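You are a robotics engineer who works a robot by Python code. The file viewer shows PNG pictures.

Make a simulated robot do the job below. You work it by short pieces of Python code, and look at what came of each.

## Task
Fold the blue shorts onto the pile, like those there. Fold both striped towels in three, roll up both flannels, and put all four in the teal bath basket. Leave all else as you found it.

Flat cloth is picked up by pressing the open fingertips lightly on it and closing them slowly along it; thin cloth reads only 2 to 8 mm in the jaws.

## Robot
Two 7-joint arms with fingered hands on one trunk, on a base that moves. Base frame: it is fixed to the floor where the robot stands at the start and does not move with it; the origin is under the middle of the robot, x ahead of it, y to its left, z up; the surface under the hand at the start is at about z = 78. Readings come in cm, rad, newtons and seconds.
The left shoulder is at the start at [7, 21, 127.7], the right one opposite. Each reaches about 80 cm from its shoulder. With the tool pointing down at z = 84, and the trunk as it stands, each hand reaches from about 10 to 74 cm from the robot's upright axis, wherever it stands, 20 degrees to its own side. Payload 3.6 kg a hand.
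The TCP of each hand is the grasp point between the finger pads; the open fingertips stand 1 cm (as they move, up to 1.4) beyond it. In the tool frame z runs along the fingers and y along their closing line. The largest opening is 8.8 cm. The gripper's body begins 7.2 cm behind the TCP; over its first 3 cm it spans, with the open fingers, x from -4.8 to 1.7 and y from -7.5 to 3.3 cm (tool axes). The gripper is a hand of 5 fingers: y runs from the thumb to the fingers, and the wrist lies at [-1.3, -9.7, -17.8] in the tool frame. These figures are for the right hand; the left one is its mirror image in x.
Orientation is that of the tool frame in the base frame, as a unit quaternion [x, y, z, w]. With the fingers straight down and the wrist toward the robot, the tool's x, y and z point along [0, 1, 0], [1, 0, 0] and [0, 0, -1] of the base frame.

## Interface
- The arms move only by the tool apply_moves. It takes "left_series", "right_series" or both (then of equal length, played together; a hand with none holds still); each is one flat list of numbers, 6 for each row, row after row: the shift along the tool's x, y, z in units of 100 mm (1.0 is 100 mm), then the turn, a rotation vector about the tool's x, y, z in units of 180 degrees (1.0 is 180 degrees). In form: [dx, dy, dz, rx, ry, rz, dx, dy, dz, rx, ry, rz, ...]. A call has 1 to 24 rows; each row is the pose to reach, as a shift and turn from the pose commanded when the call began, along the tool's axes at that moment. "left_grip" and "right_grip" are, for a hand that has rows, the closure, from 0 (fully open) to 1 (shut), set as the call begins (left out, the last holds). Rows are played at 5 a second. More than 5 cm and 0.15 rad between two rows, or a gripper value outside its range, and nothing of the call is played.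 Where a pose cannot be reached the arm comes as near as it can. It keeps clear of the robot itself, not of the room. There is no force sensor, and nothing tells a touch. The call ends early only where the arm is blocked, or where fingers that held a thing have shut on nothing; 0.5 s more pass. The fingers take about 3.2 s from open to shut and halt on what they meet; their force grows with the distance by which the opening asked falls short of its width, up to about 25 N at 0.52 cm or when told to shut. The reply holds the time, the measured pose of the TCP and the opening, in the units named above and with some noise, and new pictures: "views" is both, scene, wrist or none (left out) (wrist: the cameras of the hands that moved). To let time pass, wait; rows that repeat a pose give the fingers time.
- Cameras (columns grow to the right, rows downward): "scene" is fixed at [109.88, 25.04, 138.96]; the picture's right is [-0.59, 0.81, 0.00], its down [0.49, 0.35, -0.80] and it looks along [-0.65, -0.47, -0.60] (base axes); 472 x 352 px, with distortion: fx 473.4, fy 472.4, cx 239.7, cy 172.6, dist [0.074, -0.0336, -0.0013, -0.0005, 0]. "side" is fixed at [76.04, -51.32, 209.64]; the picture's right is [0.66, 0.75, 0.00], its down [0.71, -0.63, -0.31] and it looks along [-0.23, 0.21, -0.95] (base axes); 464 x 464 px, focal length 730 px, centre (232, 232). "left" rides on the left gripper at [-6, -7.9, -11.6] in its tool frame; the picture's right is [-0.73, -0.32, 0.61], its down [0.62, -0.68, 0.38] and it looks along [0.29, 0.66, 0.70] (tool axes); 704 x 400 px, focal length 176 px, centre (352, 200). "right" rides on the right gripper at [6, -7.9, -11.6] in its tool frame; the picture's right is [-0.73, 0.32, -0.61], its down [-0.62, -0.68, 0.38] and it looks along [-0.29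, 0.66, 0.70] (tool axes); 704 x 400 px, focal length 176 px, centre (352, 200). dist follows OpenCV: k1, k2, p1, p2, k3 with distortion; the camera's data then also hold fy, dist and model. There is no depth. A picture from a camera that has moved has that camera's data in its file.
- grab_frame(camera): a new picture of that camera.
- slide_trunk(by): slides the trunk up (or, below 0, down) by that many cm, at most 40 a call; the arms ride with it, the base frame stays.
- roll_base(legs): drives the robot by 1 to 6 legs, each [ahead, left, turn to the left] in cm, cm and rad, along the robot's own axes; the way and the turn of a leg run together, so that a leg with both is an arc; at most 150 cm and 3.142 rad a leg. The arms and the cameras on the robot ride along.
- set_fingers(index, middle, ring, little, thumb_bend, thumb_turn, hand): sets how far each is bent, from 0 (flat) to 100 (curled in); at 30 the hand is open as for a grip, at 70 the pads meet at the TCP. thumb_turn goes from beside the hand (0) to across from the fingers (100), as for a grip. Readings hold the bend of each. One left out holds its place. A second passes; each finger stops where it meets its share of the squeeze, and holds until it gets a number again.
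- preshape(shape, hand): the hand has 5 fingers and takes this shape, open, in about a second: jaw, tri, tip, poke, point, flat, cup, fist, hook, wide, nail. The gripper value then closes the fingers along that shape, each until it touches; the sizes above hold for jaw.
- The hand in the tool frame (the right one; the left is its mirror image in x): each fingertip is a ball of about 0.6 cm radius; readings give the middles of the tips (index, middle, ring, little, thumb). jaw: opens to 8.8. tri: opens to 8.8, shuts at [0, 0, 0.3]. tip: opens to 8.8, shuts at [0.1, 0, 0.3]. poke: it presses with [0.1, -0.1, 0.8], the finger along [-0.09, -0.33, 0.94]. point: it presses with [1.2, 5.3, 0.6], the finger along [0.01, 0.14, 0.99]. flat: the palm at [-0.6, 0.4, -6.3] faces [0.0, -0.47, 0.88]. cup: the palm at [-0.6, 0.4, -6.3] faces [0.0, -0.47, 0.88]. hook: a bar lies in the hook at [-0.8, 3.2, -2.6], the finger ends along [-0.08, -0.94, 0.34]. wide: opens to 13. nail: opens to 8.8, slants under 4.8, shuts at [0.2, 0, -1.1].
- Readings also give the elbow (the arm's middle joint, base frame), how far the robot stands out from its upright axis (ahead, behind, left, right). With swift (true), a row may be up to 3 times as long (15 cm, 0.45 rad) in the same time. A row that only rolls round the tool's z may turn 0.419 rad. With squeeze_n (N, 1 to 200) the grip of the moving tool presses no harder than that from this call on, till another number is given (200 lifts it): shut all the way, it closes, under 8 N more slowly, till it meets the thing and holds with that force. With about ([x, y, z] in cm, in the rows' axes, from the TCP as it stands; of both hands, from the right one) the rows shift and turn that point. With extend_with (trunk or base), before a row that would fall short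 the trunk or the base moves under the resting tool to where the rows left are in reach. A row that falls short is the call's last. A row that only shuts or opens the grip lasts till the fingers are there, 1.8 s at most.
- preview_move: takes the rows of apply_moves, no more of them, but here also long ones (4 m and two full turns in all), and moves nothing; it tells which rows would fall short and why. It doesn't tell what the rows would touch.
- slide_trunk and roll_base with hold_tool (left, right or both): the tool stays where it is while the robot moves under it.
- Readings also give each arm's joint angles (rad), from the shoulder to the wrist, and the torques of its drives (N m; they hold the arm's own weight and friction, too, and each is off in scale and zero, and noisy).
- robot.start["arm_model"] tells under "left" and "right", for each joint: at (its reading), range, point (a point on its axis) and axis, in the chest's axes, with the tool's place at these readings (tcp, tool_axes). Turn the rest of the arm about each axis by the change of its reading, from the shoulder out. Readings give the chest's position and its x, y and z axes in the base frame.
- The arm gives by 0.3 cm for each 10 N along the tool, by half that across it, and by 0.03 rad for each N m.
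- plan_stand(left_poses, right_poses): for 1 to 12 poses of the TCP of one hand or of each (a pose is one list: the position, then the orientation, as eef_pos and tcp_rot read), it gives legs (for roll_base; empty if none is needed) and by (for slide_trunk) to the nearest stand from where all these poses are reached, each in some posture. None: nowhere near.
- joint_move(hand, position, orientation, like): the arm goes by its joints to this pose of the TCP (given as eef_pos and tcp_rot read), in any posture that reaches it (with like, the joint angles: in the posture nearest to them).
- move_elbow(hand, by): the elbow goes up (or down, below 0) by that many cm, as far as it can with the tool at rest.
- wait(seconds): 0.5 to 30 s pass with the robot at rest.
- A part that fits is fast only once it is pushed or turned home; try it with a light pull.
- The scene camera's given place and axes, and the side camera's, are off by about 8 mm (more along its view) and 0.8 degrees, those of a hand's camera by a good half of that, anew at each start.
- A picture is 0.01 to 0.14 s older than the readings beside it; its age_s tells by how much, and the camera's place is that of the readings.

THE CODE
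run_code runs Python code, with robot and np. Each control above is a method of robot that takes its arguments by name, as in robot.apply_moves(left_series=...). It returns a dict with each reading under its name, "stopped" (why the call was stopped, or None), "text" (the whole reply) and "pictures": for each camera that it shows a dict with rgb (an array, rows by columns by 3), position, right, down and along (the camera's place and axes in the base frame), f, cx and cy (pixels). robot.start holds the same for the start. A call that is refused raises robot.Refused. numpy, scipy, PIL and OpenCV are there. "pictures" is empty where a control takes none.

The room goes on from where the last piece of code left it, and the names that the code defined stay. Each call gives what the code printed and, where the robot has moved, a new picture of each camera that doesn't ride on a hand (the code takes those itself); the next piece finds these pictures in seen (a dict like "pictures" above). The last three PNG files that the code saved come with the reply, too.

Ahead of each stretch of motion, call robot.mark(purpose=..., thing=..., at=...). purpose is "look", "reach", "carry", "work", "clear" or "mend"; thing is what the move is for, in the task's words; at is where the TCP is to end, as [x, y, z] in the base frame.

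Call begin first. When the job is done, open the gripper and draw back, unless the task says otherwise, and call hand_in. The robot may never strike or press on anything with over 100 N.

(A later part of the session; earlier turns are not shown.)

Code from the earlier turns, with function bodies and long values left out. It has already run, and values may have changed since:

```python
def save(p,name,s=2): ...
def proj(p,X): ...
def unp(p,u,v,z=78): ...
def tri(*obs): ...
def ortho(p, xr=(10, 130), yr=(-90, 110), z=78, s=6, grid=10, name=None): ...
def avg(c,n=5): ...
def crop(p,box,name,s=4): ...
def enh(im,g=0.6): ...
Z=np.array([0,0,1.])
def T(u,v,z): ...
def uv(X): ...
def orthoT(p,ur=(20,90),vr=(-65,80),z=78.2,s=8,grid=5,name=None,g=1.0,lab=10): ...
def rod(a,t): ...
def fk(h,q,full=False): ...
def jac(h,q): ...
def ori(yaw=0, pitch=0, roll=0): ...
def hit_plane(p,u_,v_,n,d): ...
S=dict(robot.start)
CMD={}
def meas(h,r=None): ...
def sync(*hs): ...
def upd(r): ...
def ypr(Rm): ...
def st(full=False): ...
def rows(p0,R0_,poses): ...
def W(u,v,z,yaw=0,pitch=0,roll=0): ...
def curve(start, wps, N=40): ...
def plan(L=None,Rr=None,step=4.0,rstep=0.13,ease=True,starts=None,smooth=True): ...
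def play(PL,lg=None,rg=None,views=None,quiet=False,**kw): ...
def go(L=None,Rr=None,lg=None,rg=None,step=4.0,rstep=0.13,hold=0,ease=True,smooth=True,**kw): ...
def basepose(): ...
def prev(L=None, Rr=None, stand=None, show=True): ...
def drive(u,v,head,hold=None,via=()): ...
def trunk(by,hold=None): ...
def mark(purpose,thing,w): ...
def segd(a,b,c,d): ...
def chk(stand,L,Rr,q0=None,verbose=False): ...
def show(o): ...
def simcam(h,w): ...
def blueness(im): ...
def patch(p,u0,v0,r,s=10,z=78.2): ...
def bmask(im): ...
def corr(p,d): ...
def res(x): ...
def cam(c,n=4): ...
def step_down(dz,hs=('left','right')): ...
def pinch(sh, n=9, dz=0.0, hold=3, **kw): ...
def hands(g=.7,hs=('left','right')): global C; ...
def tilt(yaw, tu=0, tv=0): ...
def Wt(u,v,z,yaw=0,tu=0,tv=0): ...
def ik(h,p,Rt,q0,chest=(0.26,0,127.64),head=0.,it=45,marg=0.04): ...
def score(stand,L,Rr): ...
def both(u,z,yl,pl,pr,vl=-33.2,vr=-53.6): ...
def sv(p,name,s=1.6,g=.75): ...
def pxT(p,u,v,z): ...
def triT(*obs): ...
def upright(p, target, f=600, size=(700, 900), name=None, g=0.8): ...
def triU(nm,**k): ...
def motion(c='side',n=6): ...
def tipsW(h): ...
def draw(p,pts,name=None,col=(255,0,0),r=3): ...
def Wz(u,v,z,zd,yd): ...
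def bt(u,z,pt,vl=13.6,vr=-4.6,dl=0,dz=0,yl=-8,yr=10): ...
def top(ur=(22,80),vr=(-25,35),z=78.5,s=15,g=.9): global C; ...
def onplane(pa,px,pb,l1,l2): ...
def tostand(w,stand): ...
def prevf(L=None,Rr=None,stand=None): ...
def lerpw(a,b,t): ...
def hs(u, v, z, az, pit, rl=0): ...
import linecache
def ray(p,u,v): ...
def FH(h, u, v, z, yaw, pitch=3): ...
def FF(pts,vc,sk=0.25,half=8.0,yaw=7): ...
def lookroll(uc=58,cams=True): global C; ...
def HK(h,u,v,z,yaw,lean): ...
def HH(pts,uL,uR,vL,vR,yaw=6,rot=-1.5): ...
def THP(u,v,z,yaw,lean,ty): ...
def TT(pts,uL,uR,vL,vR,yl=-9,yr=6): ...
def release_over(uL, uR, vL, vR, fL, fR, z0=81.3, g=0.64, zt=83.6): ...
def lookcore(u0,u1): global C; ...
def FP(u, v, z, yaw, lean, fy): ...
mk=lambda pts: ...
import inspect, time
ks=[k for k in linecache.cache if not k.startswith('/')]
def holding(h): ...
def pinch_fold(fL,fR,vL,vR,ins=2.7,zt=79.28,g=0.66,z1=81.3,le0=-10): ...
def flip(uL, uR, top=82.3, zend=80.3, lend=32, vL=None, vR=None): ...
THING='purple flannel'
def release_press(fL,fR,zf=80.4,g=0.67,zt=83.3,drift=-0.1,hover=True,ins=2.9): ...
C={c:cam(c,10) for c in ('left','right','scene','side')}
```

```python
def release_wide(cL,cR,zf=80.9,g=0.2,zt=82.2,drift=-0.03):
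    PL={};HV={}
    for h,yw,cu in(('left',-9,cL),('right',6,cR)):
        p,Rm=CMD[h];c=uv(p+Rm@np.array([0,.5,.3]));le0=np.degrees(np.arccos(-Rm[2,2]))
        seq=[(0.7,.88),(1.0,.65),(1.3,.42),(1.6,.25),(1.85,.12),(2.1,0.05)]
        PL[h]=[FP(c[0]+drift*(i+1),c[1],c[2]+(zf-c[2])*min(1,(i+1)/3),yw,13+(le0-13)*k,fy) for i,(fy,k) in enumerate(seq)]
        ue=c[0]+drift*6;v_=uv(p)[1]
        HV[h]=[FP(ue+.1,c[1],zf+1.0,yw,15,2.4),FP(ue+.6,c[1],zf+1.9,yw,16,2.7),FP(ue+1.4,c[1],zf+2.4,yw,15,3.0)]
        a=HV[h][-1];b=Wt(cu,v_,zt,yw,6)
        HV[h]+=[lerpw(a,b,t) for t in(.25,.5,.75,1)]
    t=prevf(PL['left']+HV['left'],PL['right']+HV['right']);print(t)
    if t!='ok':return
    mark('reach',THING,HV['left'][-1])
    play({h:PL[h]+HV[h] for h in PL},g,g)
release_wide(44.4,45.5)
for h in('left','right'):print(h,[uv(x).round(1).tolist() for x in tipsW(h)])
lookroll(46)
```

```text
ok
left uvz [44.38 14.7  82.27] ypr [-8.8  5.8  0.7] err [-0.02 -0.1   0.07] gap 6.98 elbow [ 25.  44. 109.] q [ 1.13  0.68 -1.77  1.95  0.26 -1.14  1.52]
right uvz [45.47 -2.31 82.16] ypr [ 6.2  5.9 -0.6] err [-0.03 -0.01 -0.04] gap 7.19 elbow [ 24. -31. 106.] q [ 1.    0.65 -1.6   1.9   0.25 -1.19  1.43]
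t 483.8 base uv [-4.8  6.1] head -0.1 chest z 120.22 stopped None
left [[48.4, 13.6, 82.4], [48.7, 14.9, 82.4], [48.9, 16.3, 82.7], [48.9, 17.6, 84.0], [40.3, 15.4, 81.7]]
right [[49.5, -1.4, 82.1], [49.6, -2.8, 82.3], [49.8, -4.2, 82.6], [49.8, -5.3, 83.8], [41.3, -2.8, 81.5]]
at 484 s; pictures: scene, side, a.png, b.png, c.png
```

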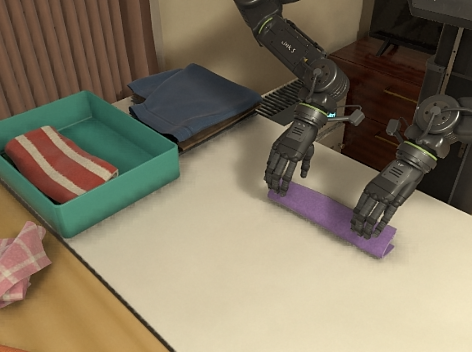

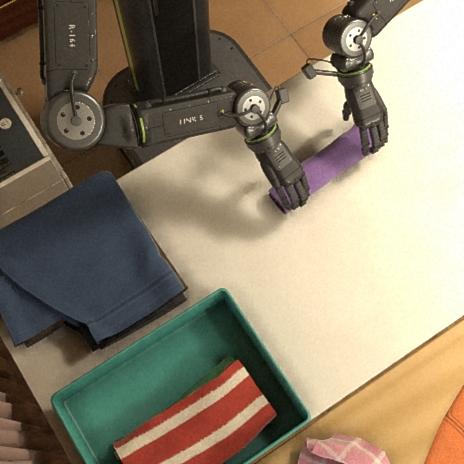

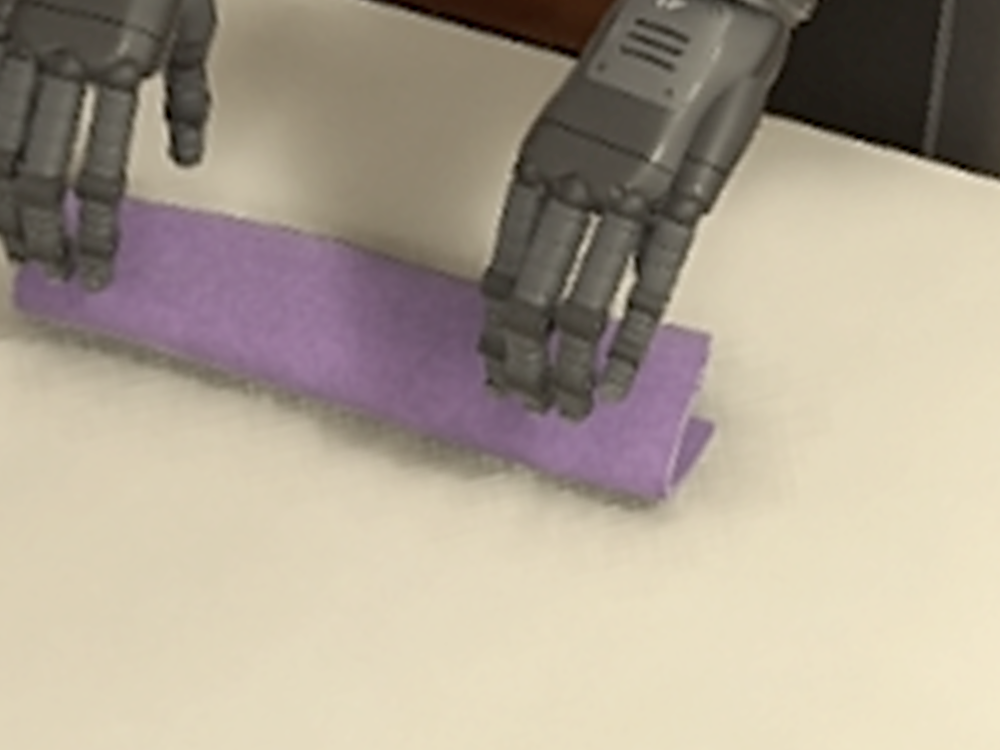

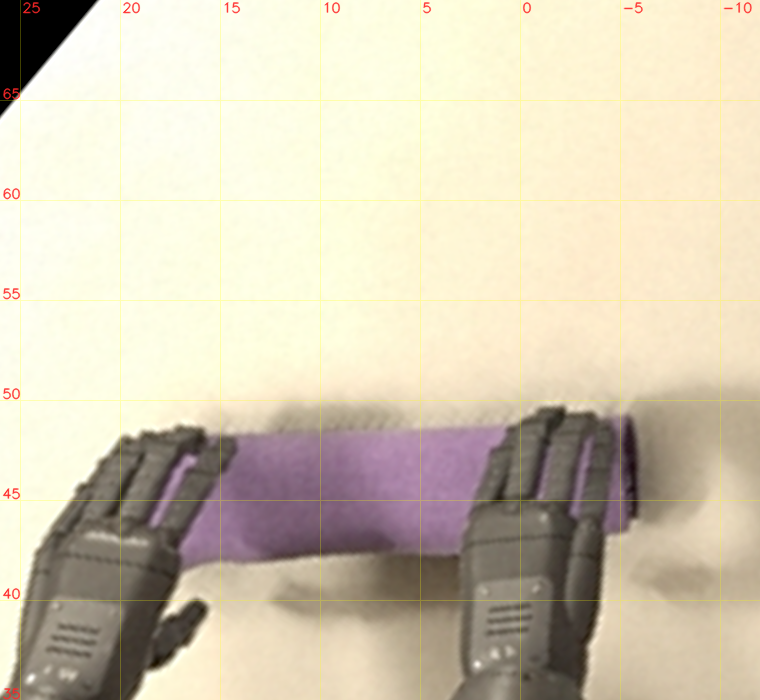

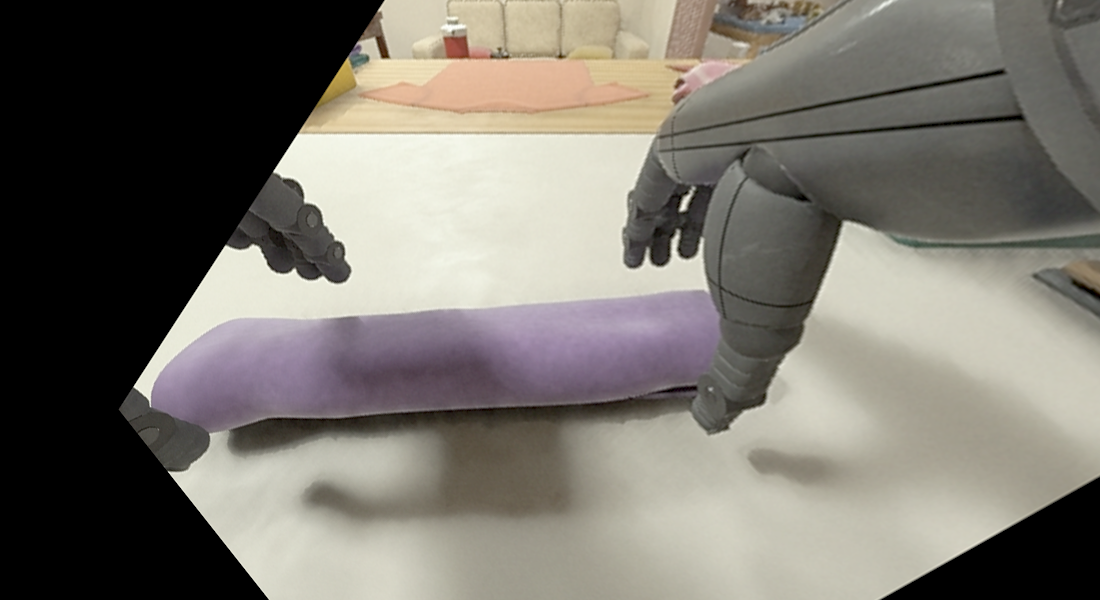

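```python
L=[Wt(45.1,14.5,81.3,-8,3),Wt(45.1,14.5,79.1,-8,1)];Rr=[Wt(46.0,-2.1,81.3,6,3),Wt(46.0,-2.1,79.1,6,1)]
t=prevf(L,Rr);print(t)
if t=='ok':
    mark('reach',THING,L[-1])
    go(L,Rr,lg=0.15,rg=0.15,step=0.9,quiet=True)
    for h in('left','right'):print(h,[uv(x).round(1).tolist() for x in tipsW(h)])
    play({h:[CMD[h]]*10 for h in('left','right')},0.82,0.82,quiet=True)
    st(True)
    lookroll(46)
```

```text
ok
left [[49.4, 13.2, 78.8], [49.5, 14.6, 79.0], [49.7, 16.0, 79.2], [49.9, 17.2, 80.6], [40.8, 15.0, 78.9]]
right [[50.2, -1.2, 78.8], [50.4, -2.7, 78.9], [50.6, -3.9, 79.2], [50.7, -5.3, 80.6], [41.6, -2.6, 78.7]]
left uvz [45.09 14.38 79.14] ypr [-8.  1. -0.] err [-0.01 -0.12  0.04] gap 1.15 elbow [ 26.  43. 108.] q [ 1.12  0.62 -1.78  1.81  0.35 -1.06  1.5 ]
   bend [64.0, 66.0, 69.0, 70.0, 64.0, 100.0] tips [[-0.5, 1.25, 0.34], [1.01, 0.96, 0.31], [2.25, 0.67, 0.18], [3.56, 0.73, -1.1], [-0.06, -1.34, 0.22]] tau [12.01, 1.18, 5.55, 1.67, -0.43, -0.13, 0.13]
right uvz [46.01 -2.12 79.24] ypr [ 6.2  1.  -0.1] err [ 0.01 -0.02  0.14] gap 0.6 elbow [ 25. -30. 106.] q [ 1.    0.6  -1.61  1.77  0.34 -1.11  1.39]
   bend [66.0, 69.0, 71.0, 72.0, 63.0, 100.0] tips [[0.49, 0.82, 0.38], [-1.05, 0.66, 0.43], [-2.43, 0.22, 0.13], [-3.63, 0.19, -1.0], [0.18, -1.45, 0.36]] tau [9.71, 2.0, 3.6, 2.3, -0.03, -0.27, -0.15]
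t 488.5 base uv [-4.8  6.1] head -0.1 chest z 120.34 stopped None
at 489 s; pictures: scene, side, a.png, b.png, c.png
```

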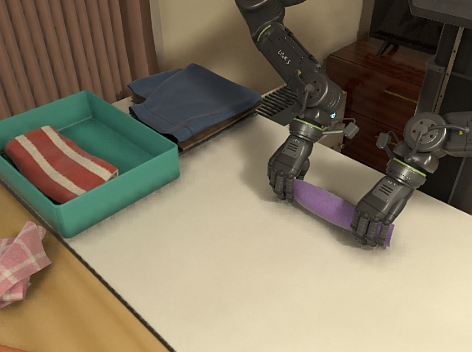

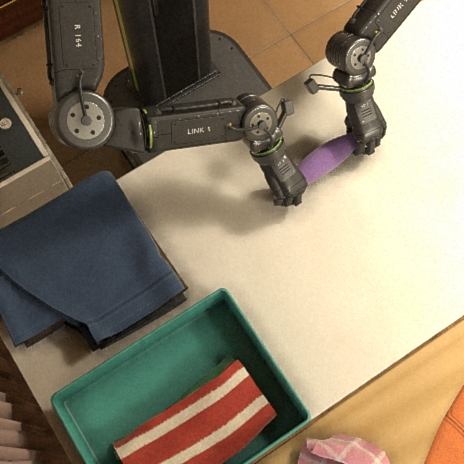

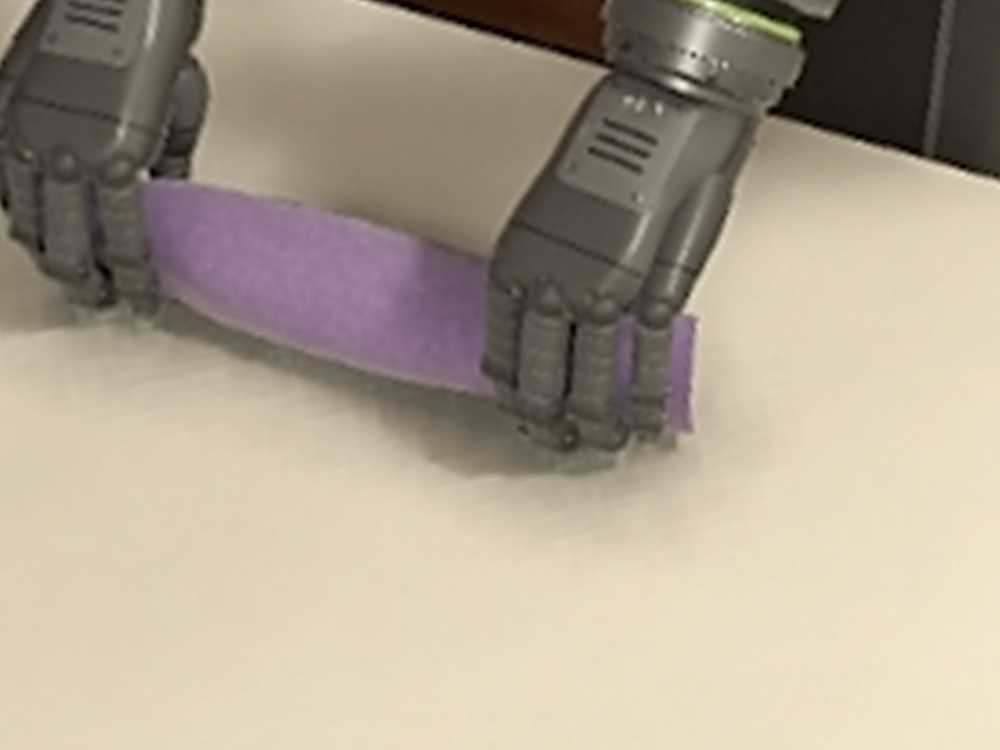

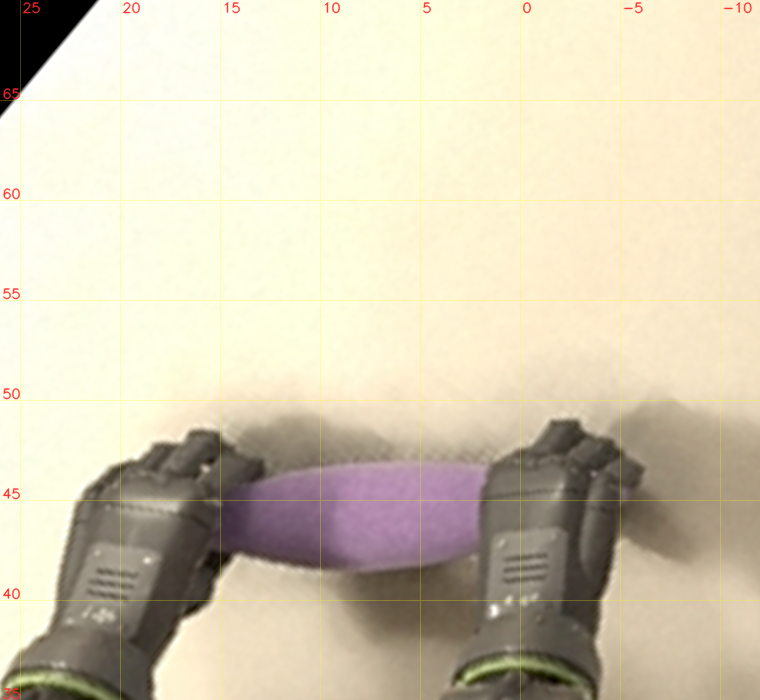

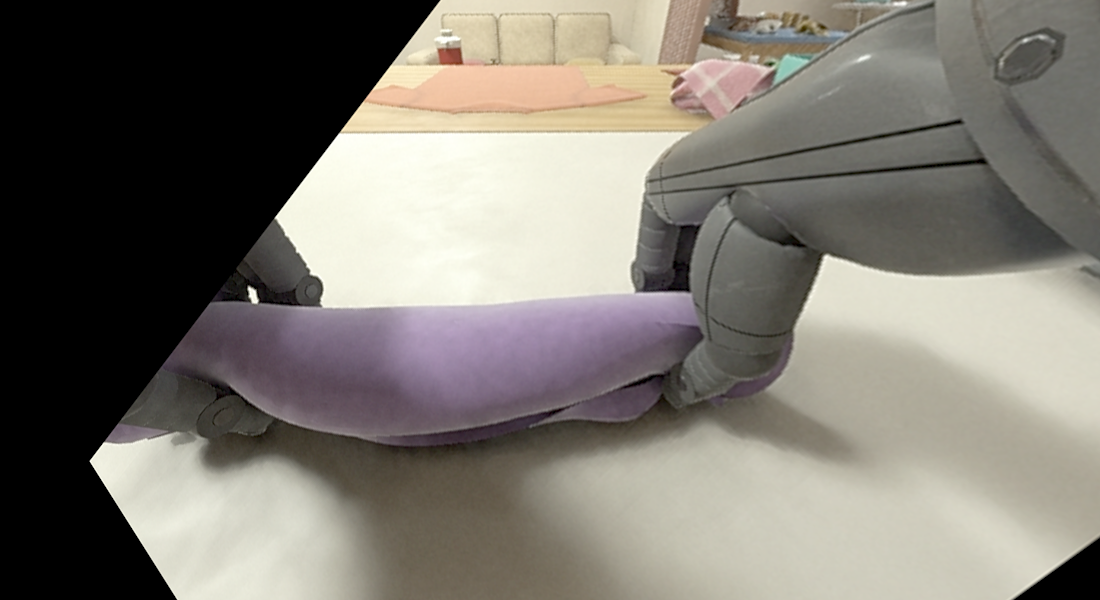

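```python
stand=(14,-7,-20,S['chest position'][2])
vl,vr=-33.8,-50.4
Lf=[Wt(61.0,vl,94,-11,-3)];Rf=[Wt(61.0,vr,94,2,-3)]
L=tostand(Lf,stand);Rr=tostand(Rf,stand)
print([uv(w[0]).round(1) for w in L+Rr])
L=[Wt(45.3,14.3,83,-7,1)]+L;Rr=[Wt(46.2,-2.3,83,7,1)]+Rr
t=prevf(L,Rr);print(t)
print(prevf(L+tostand([Wt(60.3,vl,80,-11,-16)],stand),Rr+tostand([Wt(60.3,vr,80,2,-16)],stand)))
if t=='ok':
    mark('carry',THING,Wt(60.3,vl,80))
    go(L,Rr,step=2.5,quiet=True);st(True)
    C={c:cam(c,3) for c in ('scene','left','right')}
    M0=(meas('left')[0]+meas('right')[0])/2
    upright(C['scene'],M0,f=2200,size=(900,600),name='c.png')
    upright(C['left'],M0,f=330,size=(900,600),name='a.png',g=.7);upright(C['right'],M0,f=330,size=(900,600),name='b.png',g=.7)
```

```text
[array([48.5, -3.1, 94. ]), array([ 54.1, -18.8,  94. ])]
ok
ok
left uvz [48.48 -3.23 94.09] ypr [ 9.  -2.9 -0.5] err [-0.   -0.08  0.09] gap 1.14 elbow [ 33.  24. 123.] q [ 1.69 -0.02 -1.96  1.48  1.1  -1.27  1.82]
   bend [64.0, 67.0, 69.0, 70.0, 64.0, 100.0] tips [[-0.5, 1.25, 0.34], [1.01, 0.96, 0.31], [2.27, 0.7, 0.05], [3.56, 0.73, -1.1], [0.01, -1.44, 0.23]] tau [14.58, 0.59, 5.74, -0.97, -0.43, -0.25, 0.14]
right uvz [ 54.17 -18.84  93.97] ypr [21.8 -2.8  0.3] err [ 0.04 -0.08 -0.03] gap 0.47 elbow [ 22. -39. 116.] q [ 1.35  0.97 -1.52  1.63  1.24 -0.88  0.37]
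   bend [68.0, 70.0, 71.0, 72.0, 63.0, 100.0] tips [[0.44, 0.79, 0.36], [-1.02, 0.53, 0.23], [-2.29, 0.14, 0.12], [-3.46, 0.1, -1.02], [0.26, -1.64, 0.25]] tau [12.55, 2.44, 6.65, 1.52, -0.29, 0.27, -0.05]
t 492.3 base uv [-4.8  6.1] head -0.1 chest z 120.31 stopped None
at 492 s; pictures: scene, side, c.png, a.png, b.png
```

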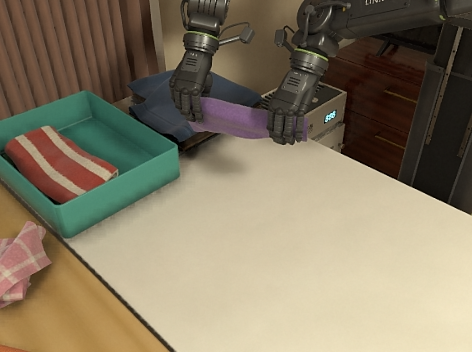

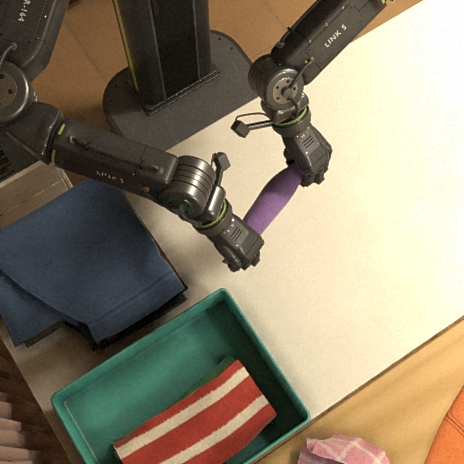

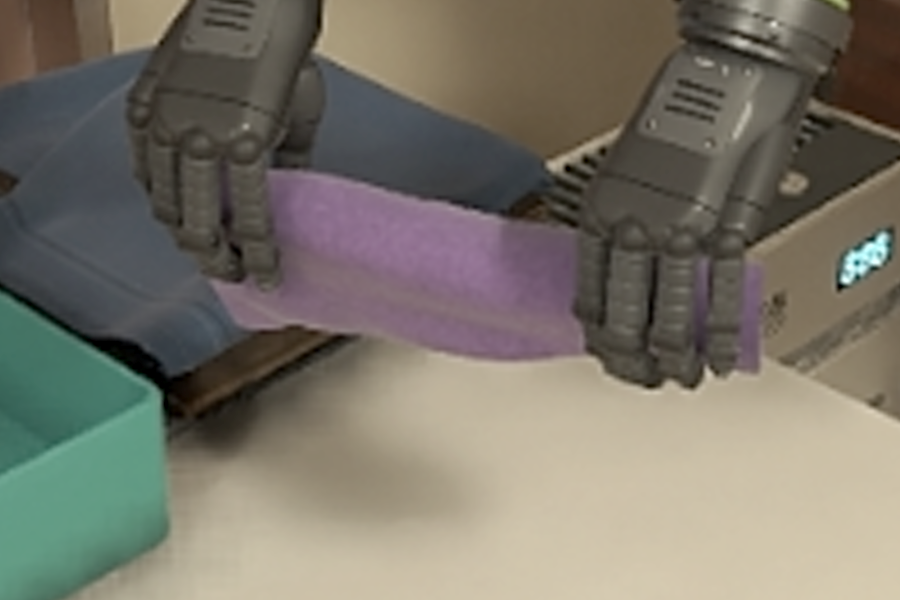

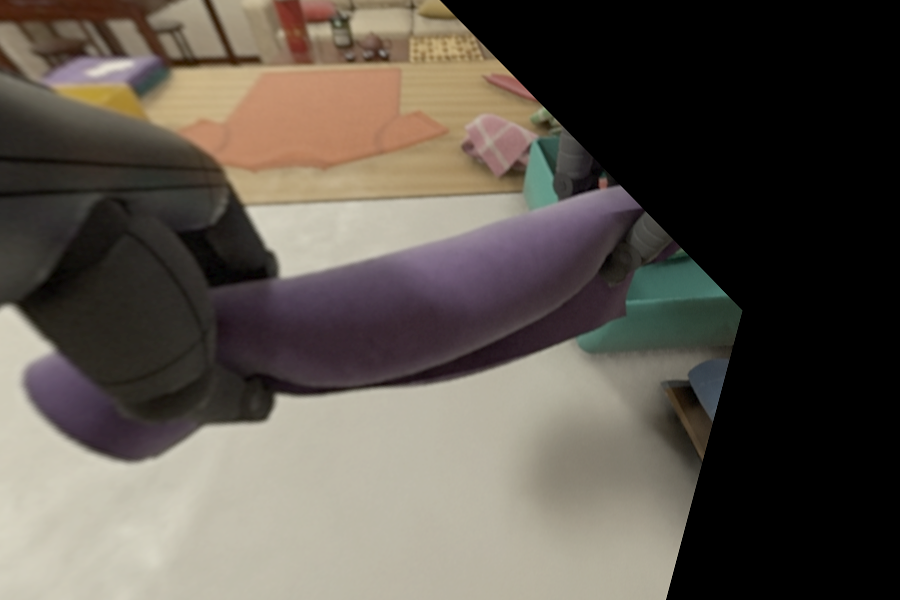

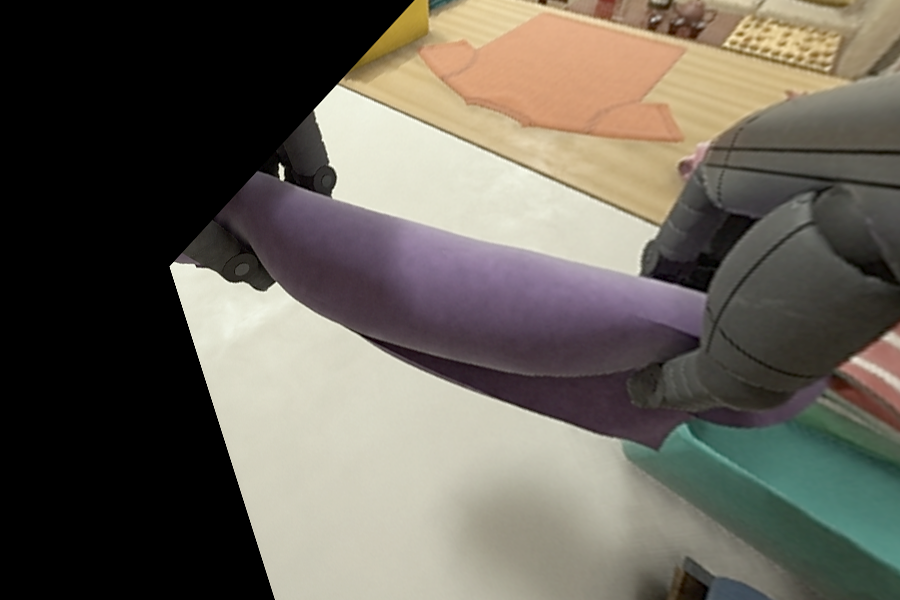

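```python
drive(14,-7,-20)
C={c:cam(c,3) for c in ('scene','side','left','right')}
M0=(meas('left')[0]+meas('right')[0])/2-Z*5
upright(C['scene'],M0,f=2200,size=(900,700),name='c.png')
upright(C['left'],M0,f=300,size=(900,700),name='a.png',g=.7)
orthoT(C['right'],(48,72),(-62,-20),z=85.9,s=20,name='b.png',g=.7,grid=2);
```

```text
left uvz [ 60.77 -34.02  93.97] ypr [-11.2  -3.   -0.4] err [0. 0. 0.] gap 1.14 elbow [ 55.  -3. 123.] q [ 1.69 -0.02 -1.96  1.47  1.1  -1.27  1.82]
right uvz [ 60.7  -50.56  93.86] ypr [ 1.6 -2.9  0.4] err [0. 0. 0.] gap 0.46 elbow [ 23. -58. 116.] q [ 1.35  0.97 -1.52  1.63  1.24 -0.88  0.37]
t 494.6 base uv [14.  -7.2] head -20.3 chest z 120.31 stopped None
at 495 s; pictures: scene, side, c.png, a.png, b.png
```

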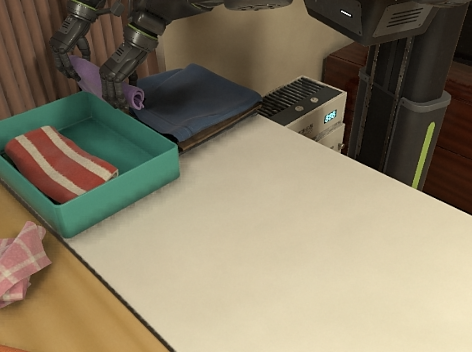

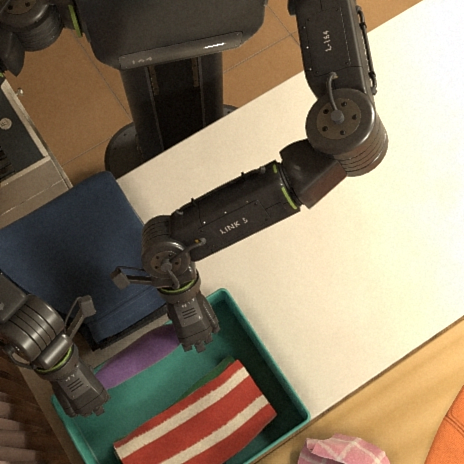

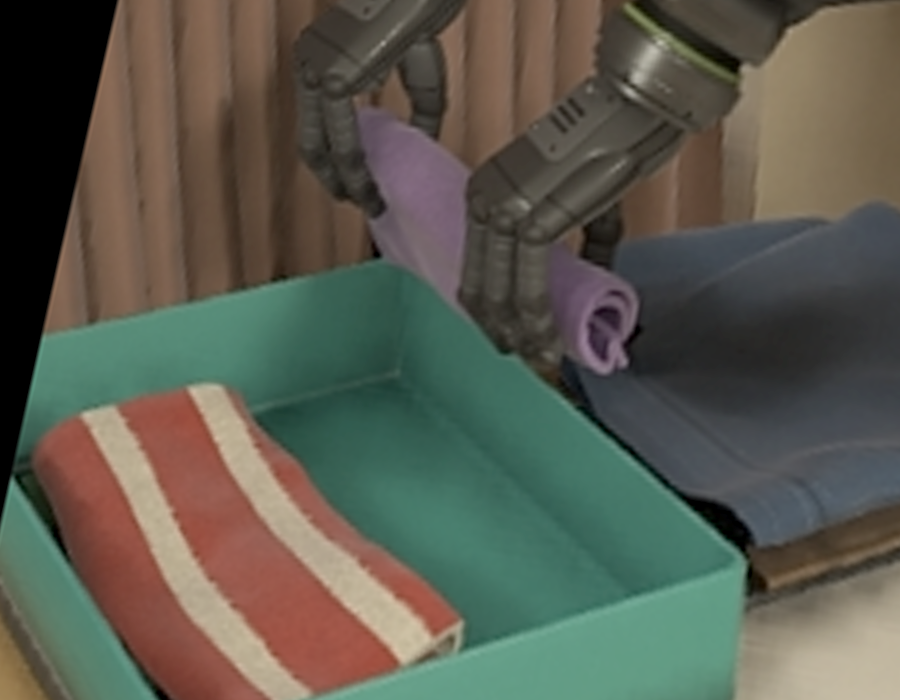

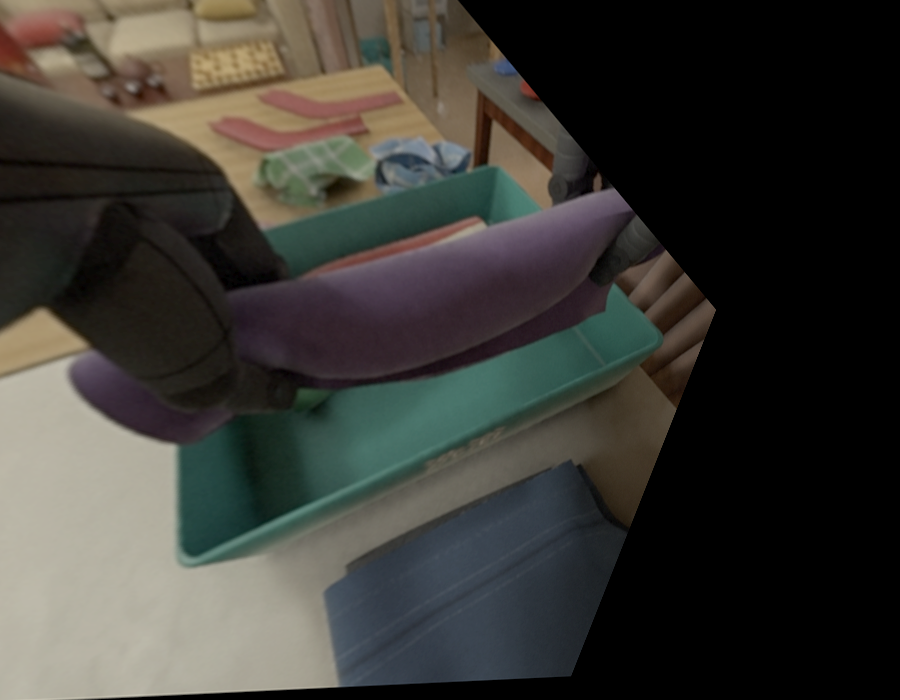

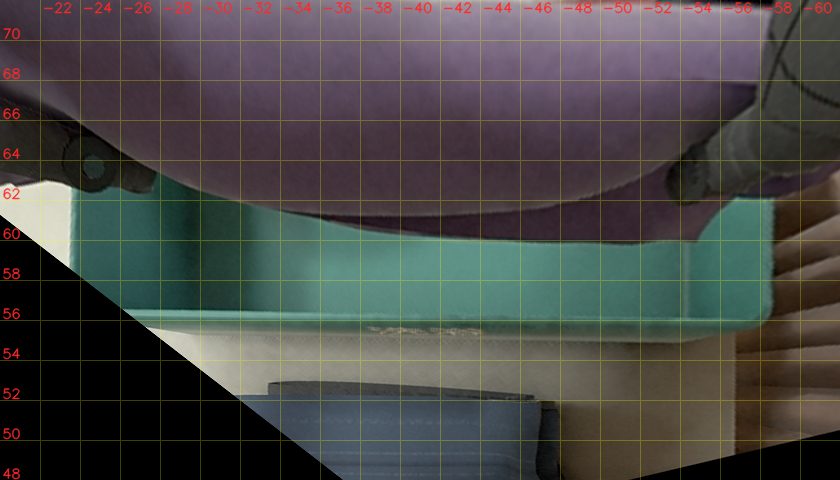

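```python
pts=[(60.4,88.5,-11),(59.7,83.8,-19),(59.6,81.7,-21),(60.2,80.15,-21)]
L=[Wt(u+.1,-33.9,z,-10,le) for u,z,le in pts];Rr=[Wt(u-.1,-50.4,z,2,le) for u,z,le in pts]
t=prevf(L,Rr);print(t)
if t=='ok':
    mark('carry',THING,L[-1])
    go(L,Rr,step=1.6,quiet=True);st(True)
    C={c:cam(c,3) for c in ('scene','side','left','right')}
    M0=T(60,-42,81)
    upright(C['scene'],M0,f=2600,size=(900,700),name='c.png',g=.8)
    upright(C['left'],M0,f=300,size=(900,600),name='a.png',g=.6)
    upright(C['right'],M0,f=300,size=(900,600),name='b.png',g=.6)
```

```text
ok
left uvz [ 60.21 -33.81  80.22] ypr [-10.8 -20.4  -3.8] err [-0.09  0.09  0.07] gap 1.18 elbow [ 53.  -3. 110.] q [ 1.24 -0.04 -1.76  1.07  1.05 -1.15  1.48]
   bend [65.0, 66.0, 70.0, 70.0, 64.0, 100.0] tips [[-0.5, 1.25, 0.34], [0.96, 1.06, 0.26], [2.27, 0.7, 0.05], [3.56, 0.73, -1.1], [0.01, -1.44, 0.23]] tau [14.22, -1.48, 4.94, 1.05, -0.31, 0.05, 0.14]
right uvz [ 60.08 -50.33  80.33] ypr [  2.1 -20.7   0.5] err [-0.02  0.07  0.18] gap 0.46 elbow [ 30. -53. 111.] q [ 1.2   0.68 -1.59  1.17  1.35 -0.94  0.16]
   bend [69.0, 70.0, 72.0, 72.0, 63.0, 100.0] tips [[0.51, 0.64, 0.43], [-1.02, 0.53, 0.23], [-2.29, -0.07, 0.03], [-3.46, 0.1, -1.02], [0.13, -1.59, 0.28]] tau [12.96, 2.55, 4.68, 1.22, -0.16, 0.1, -0.01]
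t 497.4 base uv [14.  -7.2] head -20.3 chest z 120.34 stopped None
at 497 s; pictures: scene, side, c.png, a.png, b.png
```

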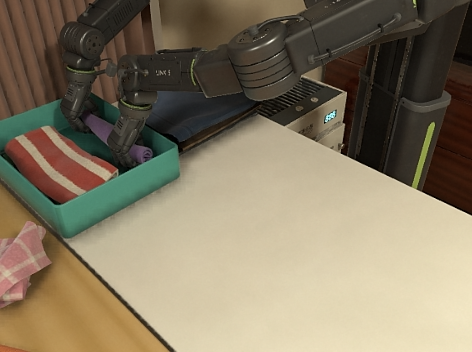

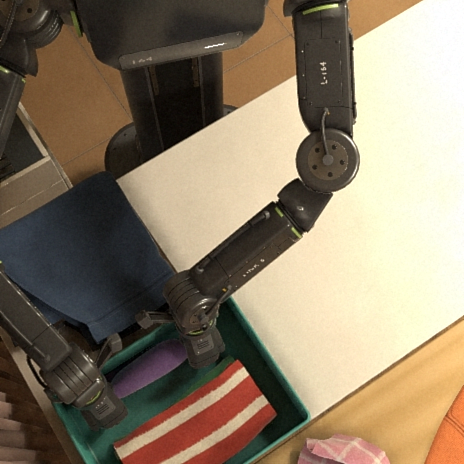

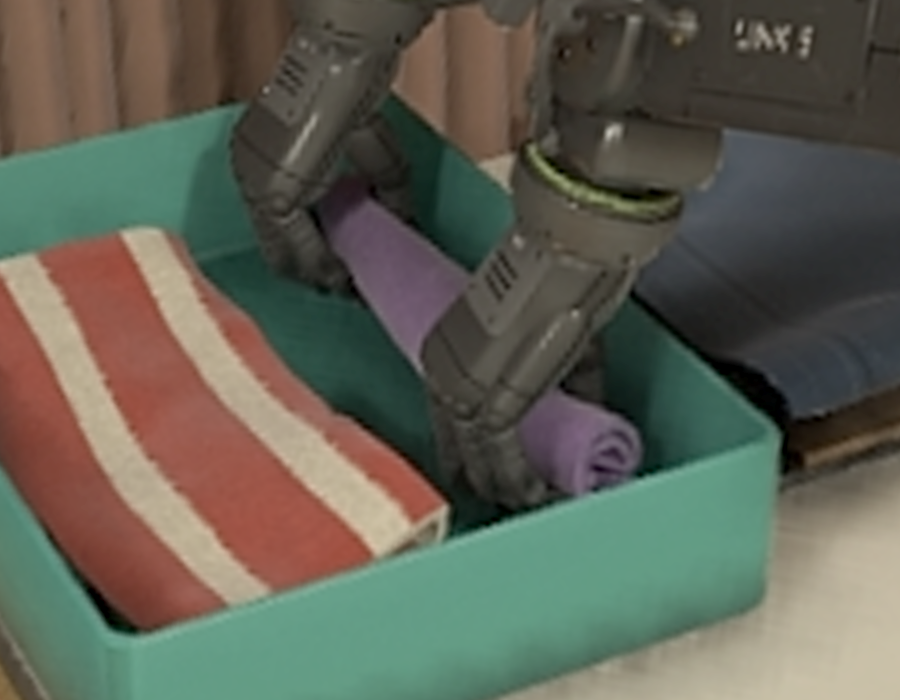

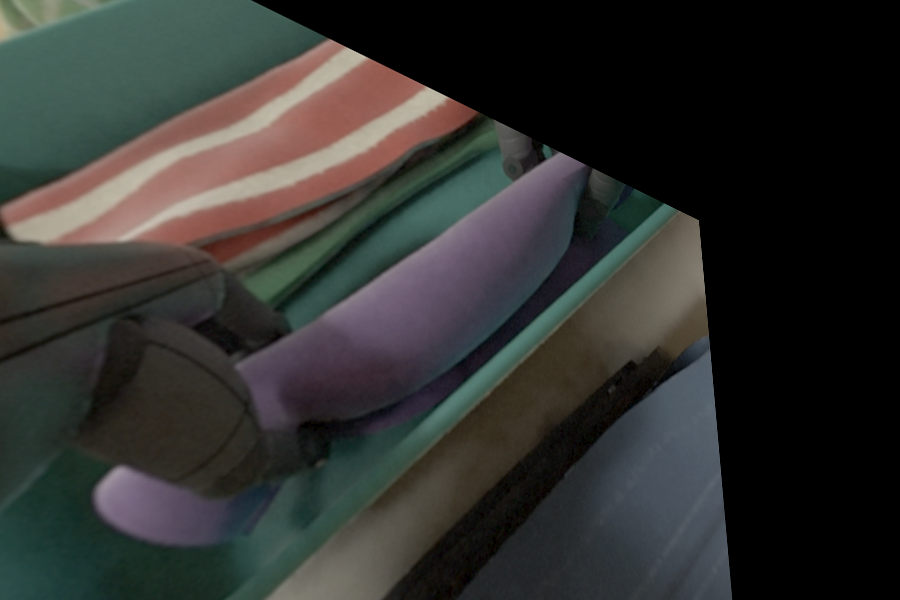

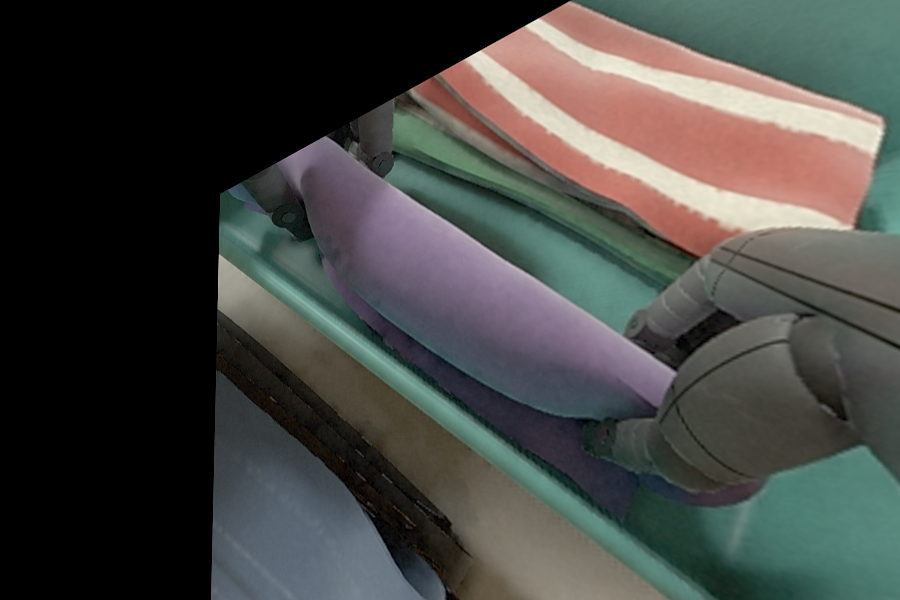

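```python
mark('clear',THING,Wt(60.5,-33.9,80.8))
PL={h:[lerpw(CMD[h],w,t) for t in np.linspace(0.12,1,8)] for h,w in(('left',Wt(60.6,-33.9,80.8,-10,-21)),('right',Wt(60.4,-50.4,80.8,2,-21)))}
play(PL,0.43,0.43)
C={c:cam(c,3) for c in ('scene','side','left','right')}
M0=T(60,-42,81)
upright(C['scene'],M0,f=2600,size=(900,700),name='c.png',g=.8)
upright(C['left'],M0,f=300,size=(900,600),name='a.png',g=.6)
upright(C['right'],M0,f=300,size=(900,600),name='b.png',g=.6);
```

```text
left uvz [ 60.58 -33.82  80.81] ypr [-10.7 -20.4  -3.7] err [-0.02  0.08  0.01] gap 5.01 elbow [ 53.  -3. 109.] q [ 1.21 -0.03 -1.69  1.07  1.01 -1.19  1.44]
right uvz [ 60.35 -50.33  80.86] ypr [  2.1 -20.7   0.5] err [-0.05  0.07  0.06] gap 5.12 elbow [ 30. -53. 111.] q [ 1.2   0.68 -1.58  1.17  1.35 -0.96  0.15]
t 500.4 base uv [14.  -7.2] head -20.3 chest z 120.31 stopped None
at 500 s; pictures: scene, side, c.png, a.png, b.png
```

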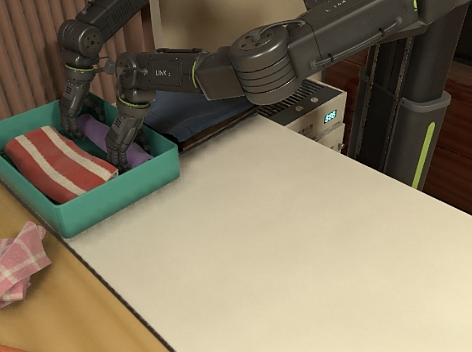

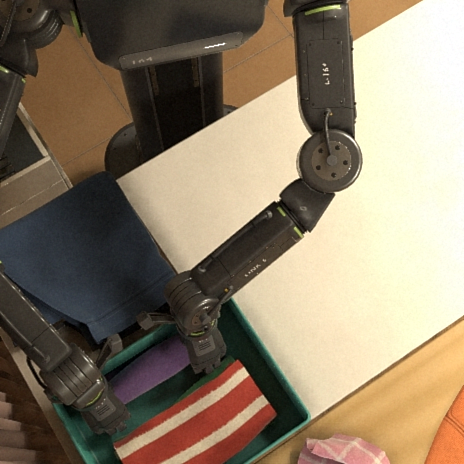

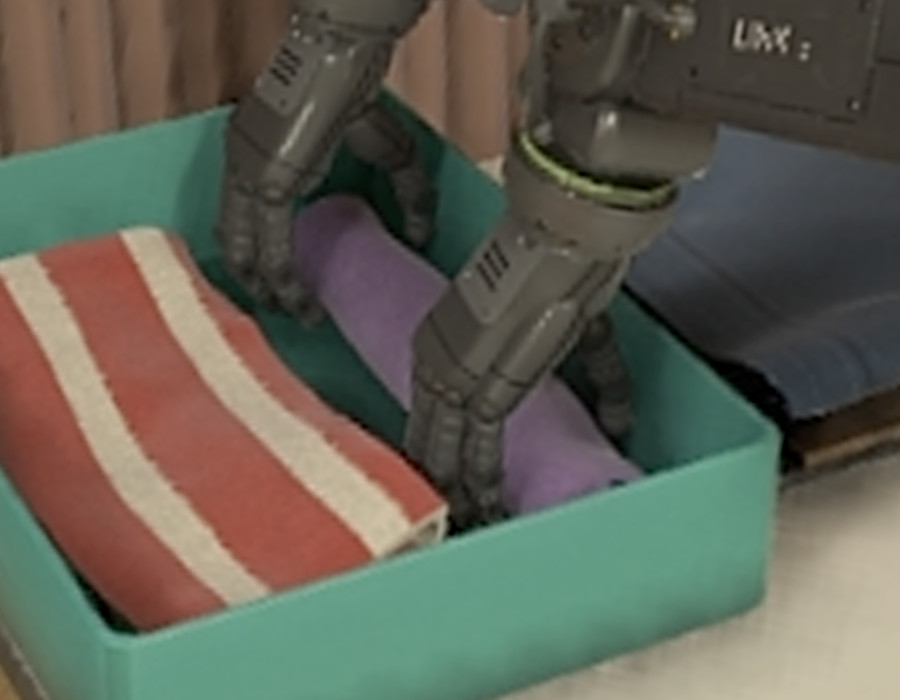

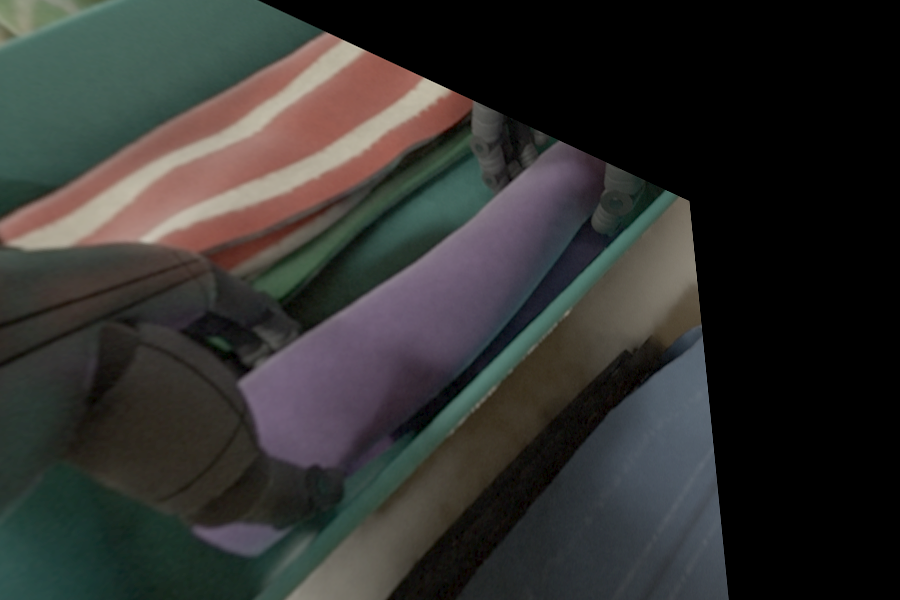

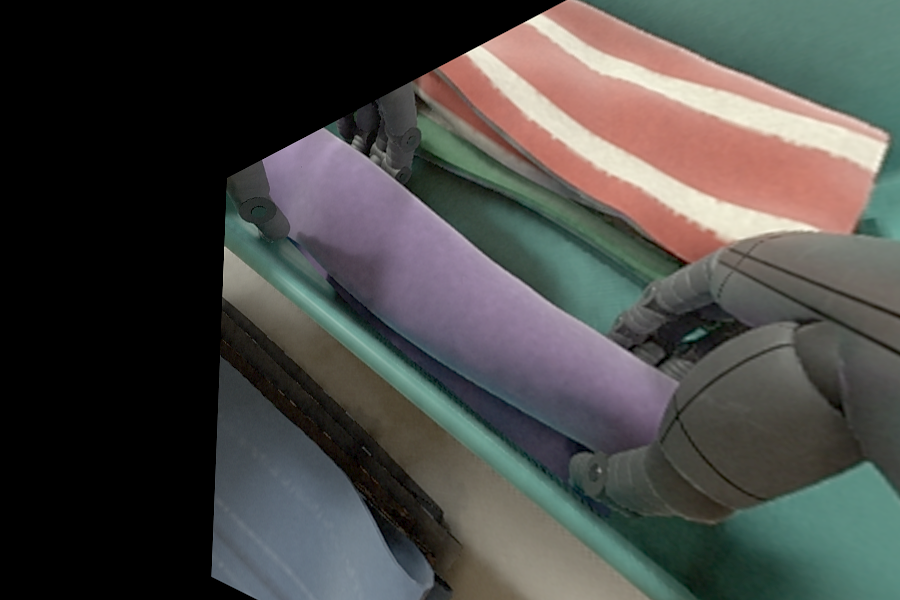

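```python
C={c:cam(c,6) for c in ('scene','side','left','right')}
orthoT(C['side'],(52,70),(-60,-24),z=80.0,s=28,name='a.png',g=.55,grid=2)
orthoT(C['right'],(52,70),(-60,-24),z=79.0,s=28,name='b.png',g=.5,grid=2)
orthoT(C['left'],(52,70),(-60,-24),z=79.0,s=28,name='c.png',g=.5,grid=2)
for h in('left','right'):print(h,[uv(x).round(1).tolist() for x in tipsW(h)],uv(C[h]['position']).round(1))
```

```text
left [[63.3, -34.9, 79.5], [63.4, -33.5, 79.3], [63.8, -32.1, 79.6], [64.7, -30.9, 80.4], [57.5, -33.2, 81.7]] [ 56.2 -38.3  94.8]
right [[63.1, -49.7, 79.3], [63.1, -51.1, 79.5], [63.3, -52.5, 79.8], [63.9, -53.8, 80.7], [57.2, -50.4, 81.7]] [ 57.  -44.2  94.6]
at 500 s; pictures: a.png, b.png, c.png
```

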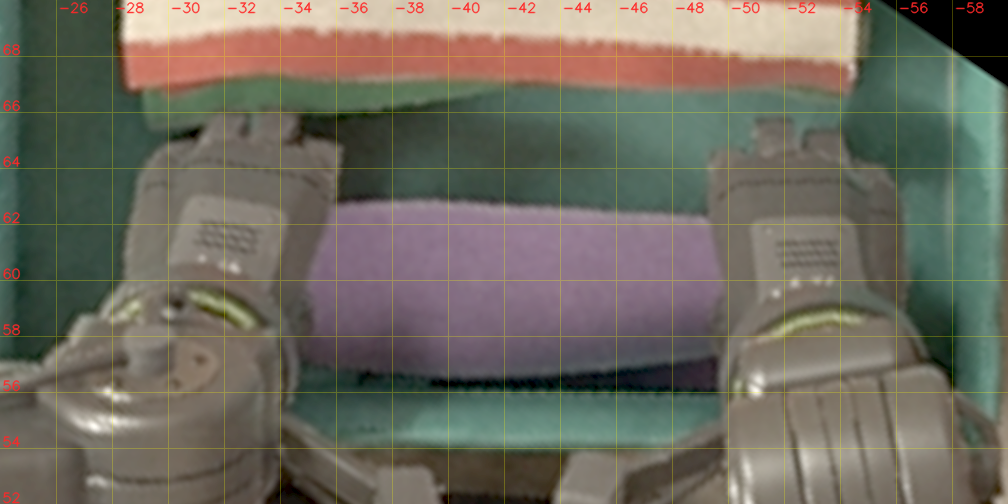

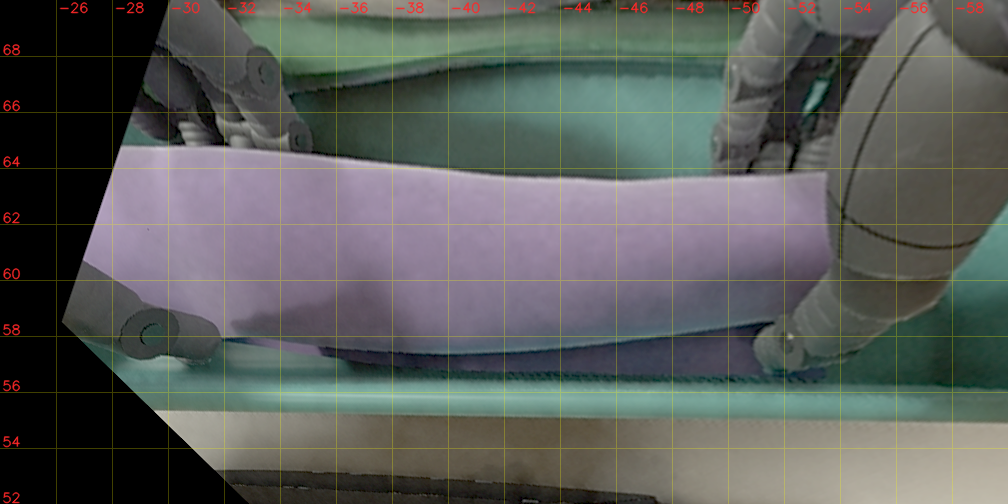

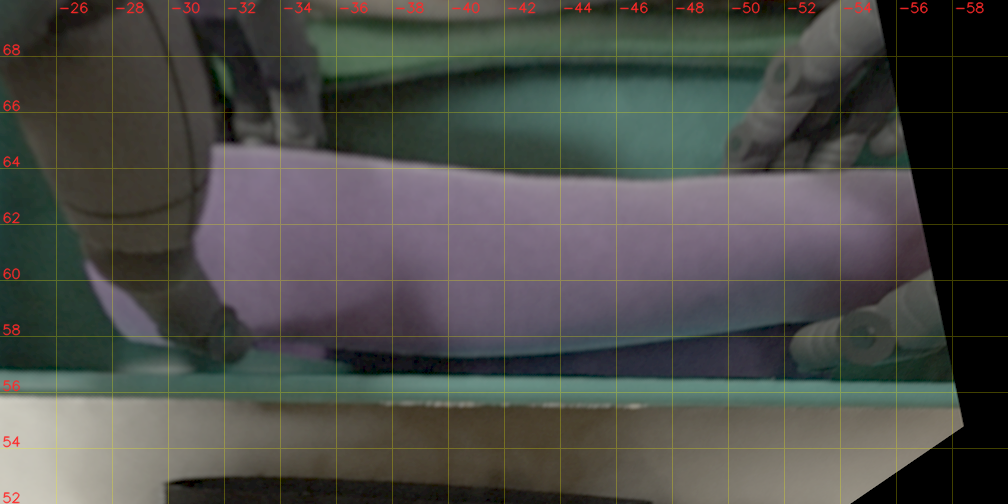

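```python
L=[Wt(60.5,-33.9,83.2,-10,-22),Wt(60.8,-33.7,87,-10,-18),Wt(61,-33,94,-10,-8)];Rr=[Wt(60.3,-50.4,83.2,2,-22),Wt(60.6,-50.4,87,2,-18),Wt(60.5,-50.4,94,2,-8)]
t=prevf(L,Rr);print(t)
if t=='ok':
    mark('clear',THING,L[-1])
    P1=plan(L[:1],Rr[:1],step=0.7,ease=False);P2=plan(L[1:],Rr[1:],step=2.5,starts={'left':L[0],'right':Rr[0]})
    play({h:P1[h]+P2[h] for h in P1})
    C={c:cam(c,4) for c in ('scene','side','left','right')}
    M0=T(60,-42,81)
    upright(C['scene'],M0,f=2600,size=(900,700),name='c.png',g=.8)
    orthoT(C['left'],(52,72),(-60,-24),z=80.3,s=28,name='a.png',g=.6,grid=2)
    orthoT(C['right'],(52,72),(-60,-24),z=80.3,s=28,name='b.png',g=.6,grid=2)
```

```text
ok
left uvz [ 60.96 -32.92  94.07] ypr [-10.2  -8.1  -1.5] err [-0.04  0.08  0.07] gap 5.01 elbow [ 56.  -2. 122.] q [ 1.68  0.03 -1.93  1.47  1.18 -1.25  1.76]
right uvz [ 60.44 -50.28  94.04] ypr [ 2.  -8.2  0.2] err [-0.06  0.12  0.04] gap 5.12 elbow [ 25. -57. 116.] q [ 1.39  0.92 -1.52  1.58  1.31 -0.99  0.32]
t 502.9 base uv [14.  -7.2] head -20.3 chest z 120.14 stopped None
at 503 s; pictures: scene, side, c.png, a.png, b.png
```

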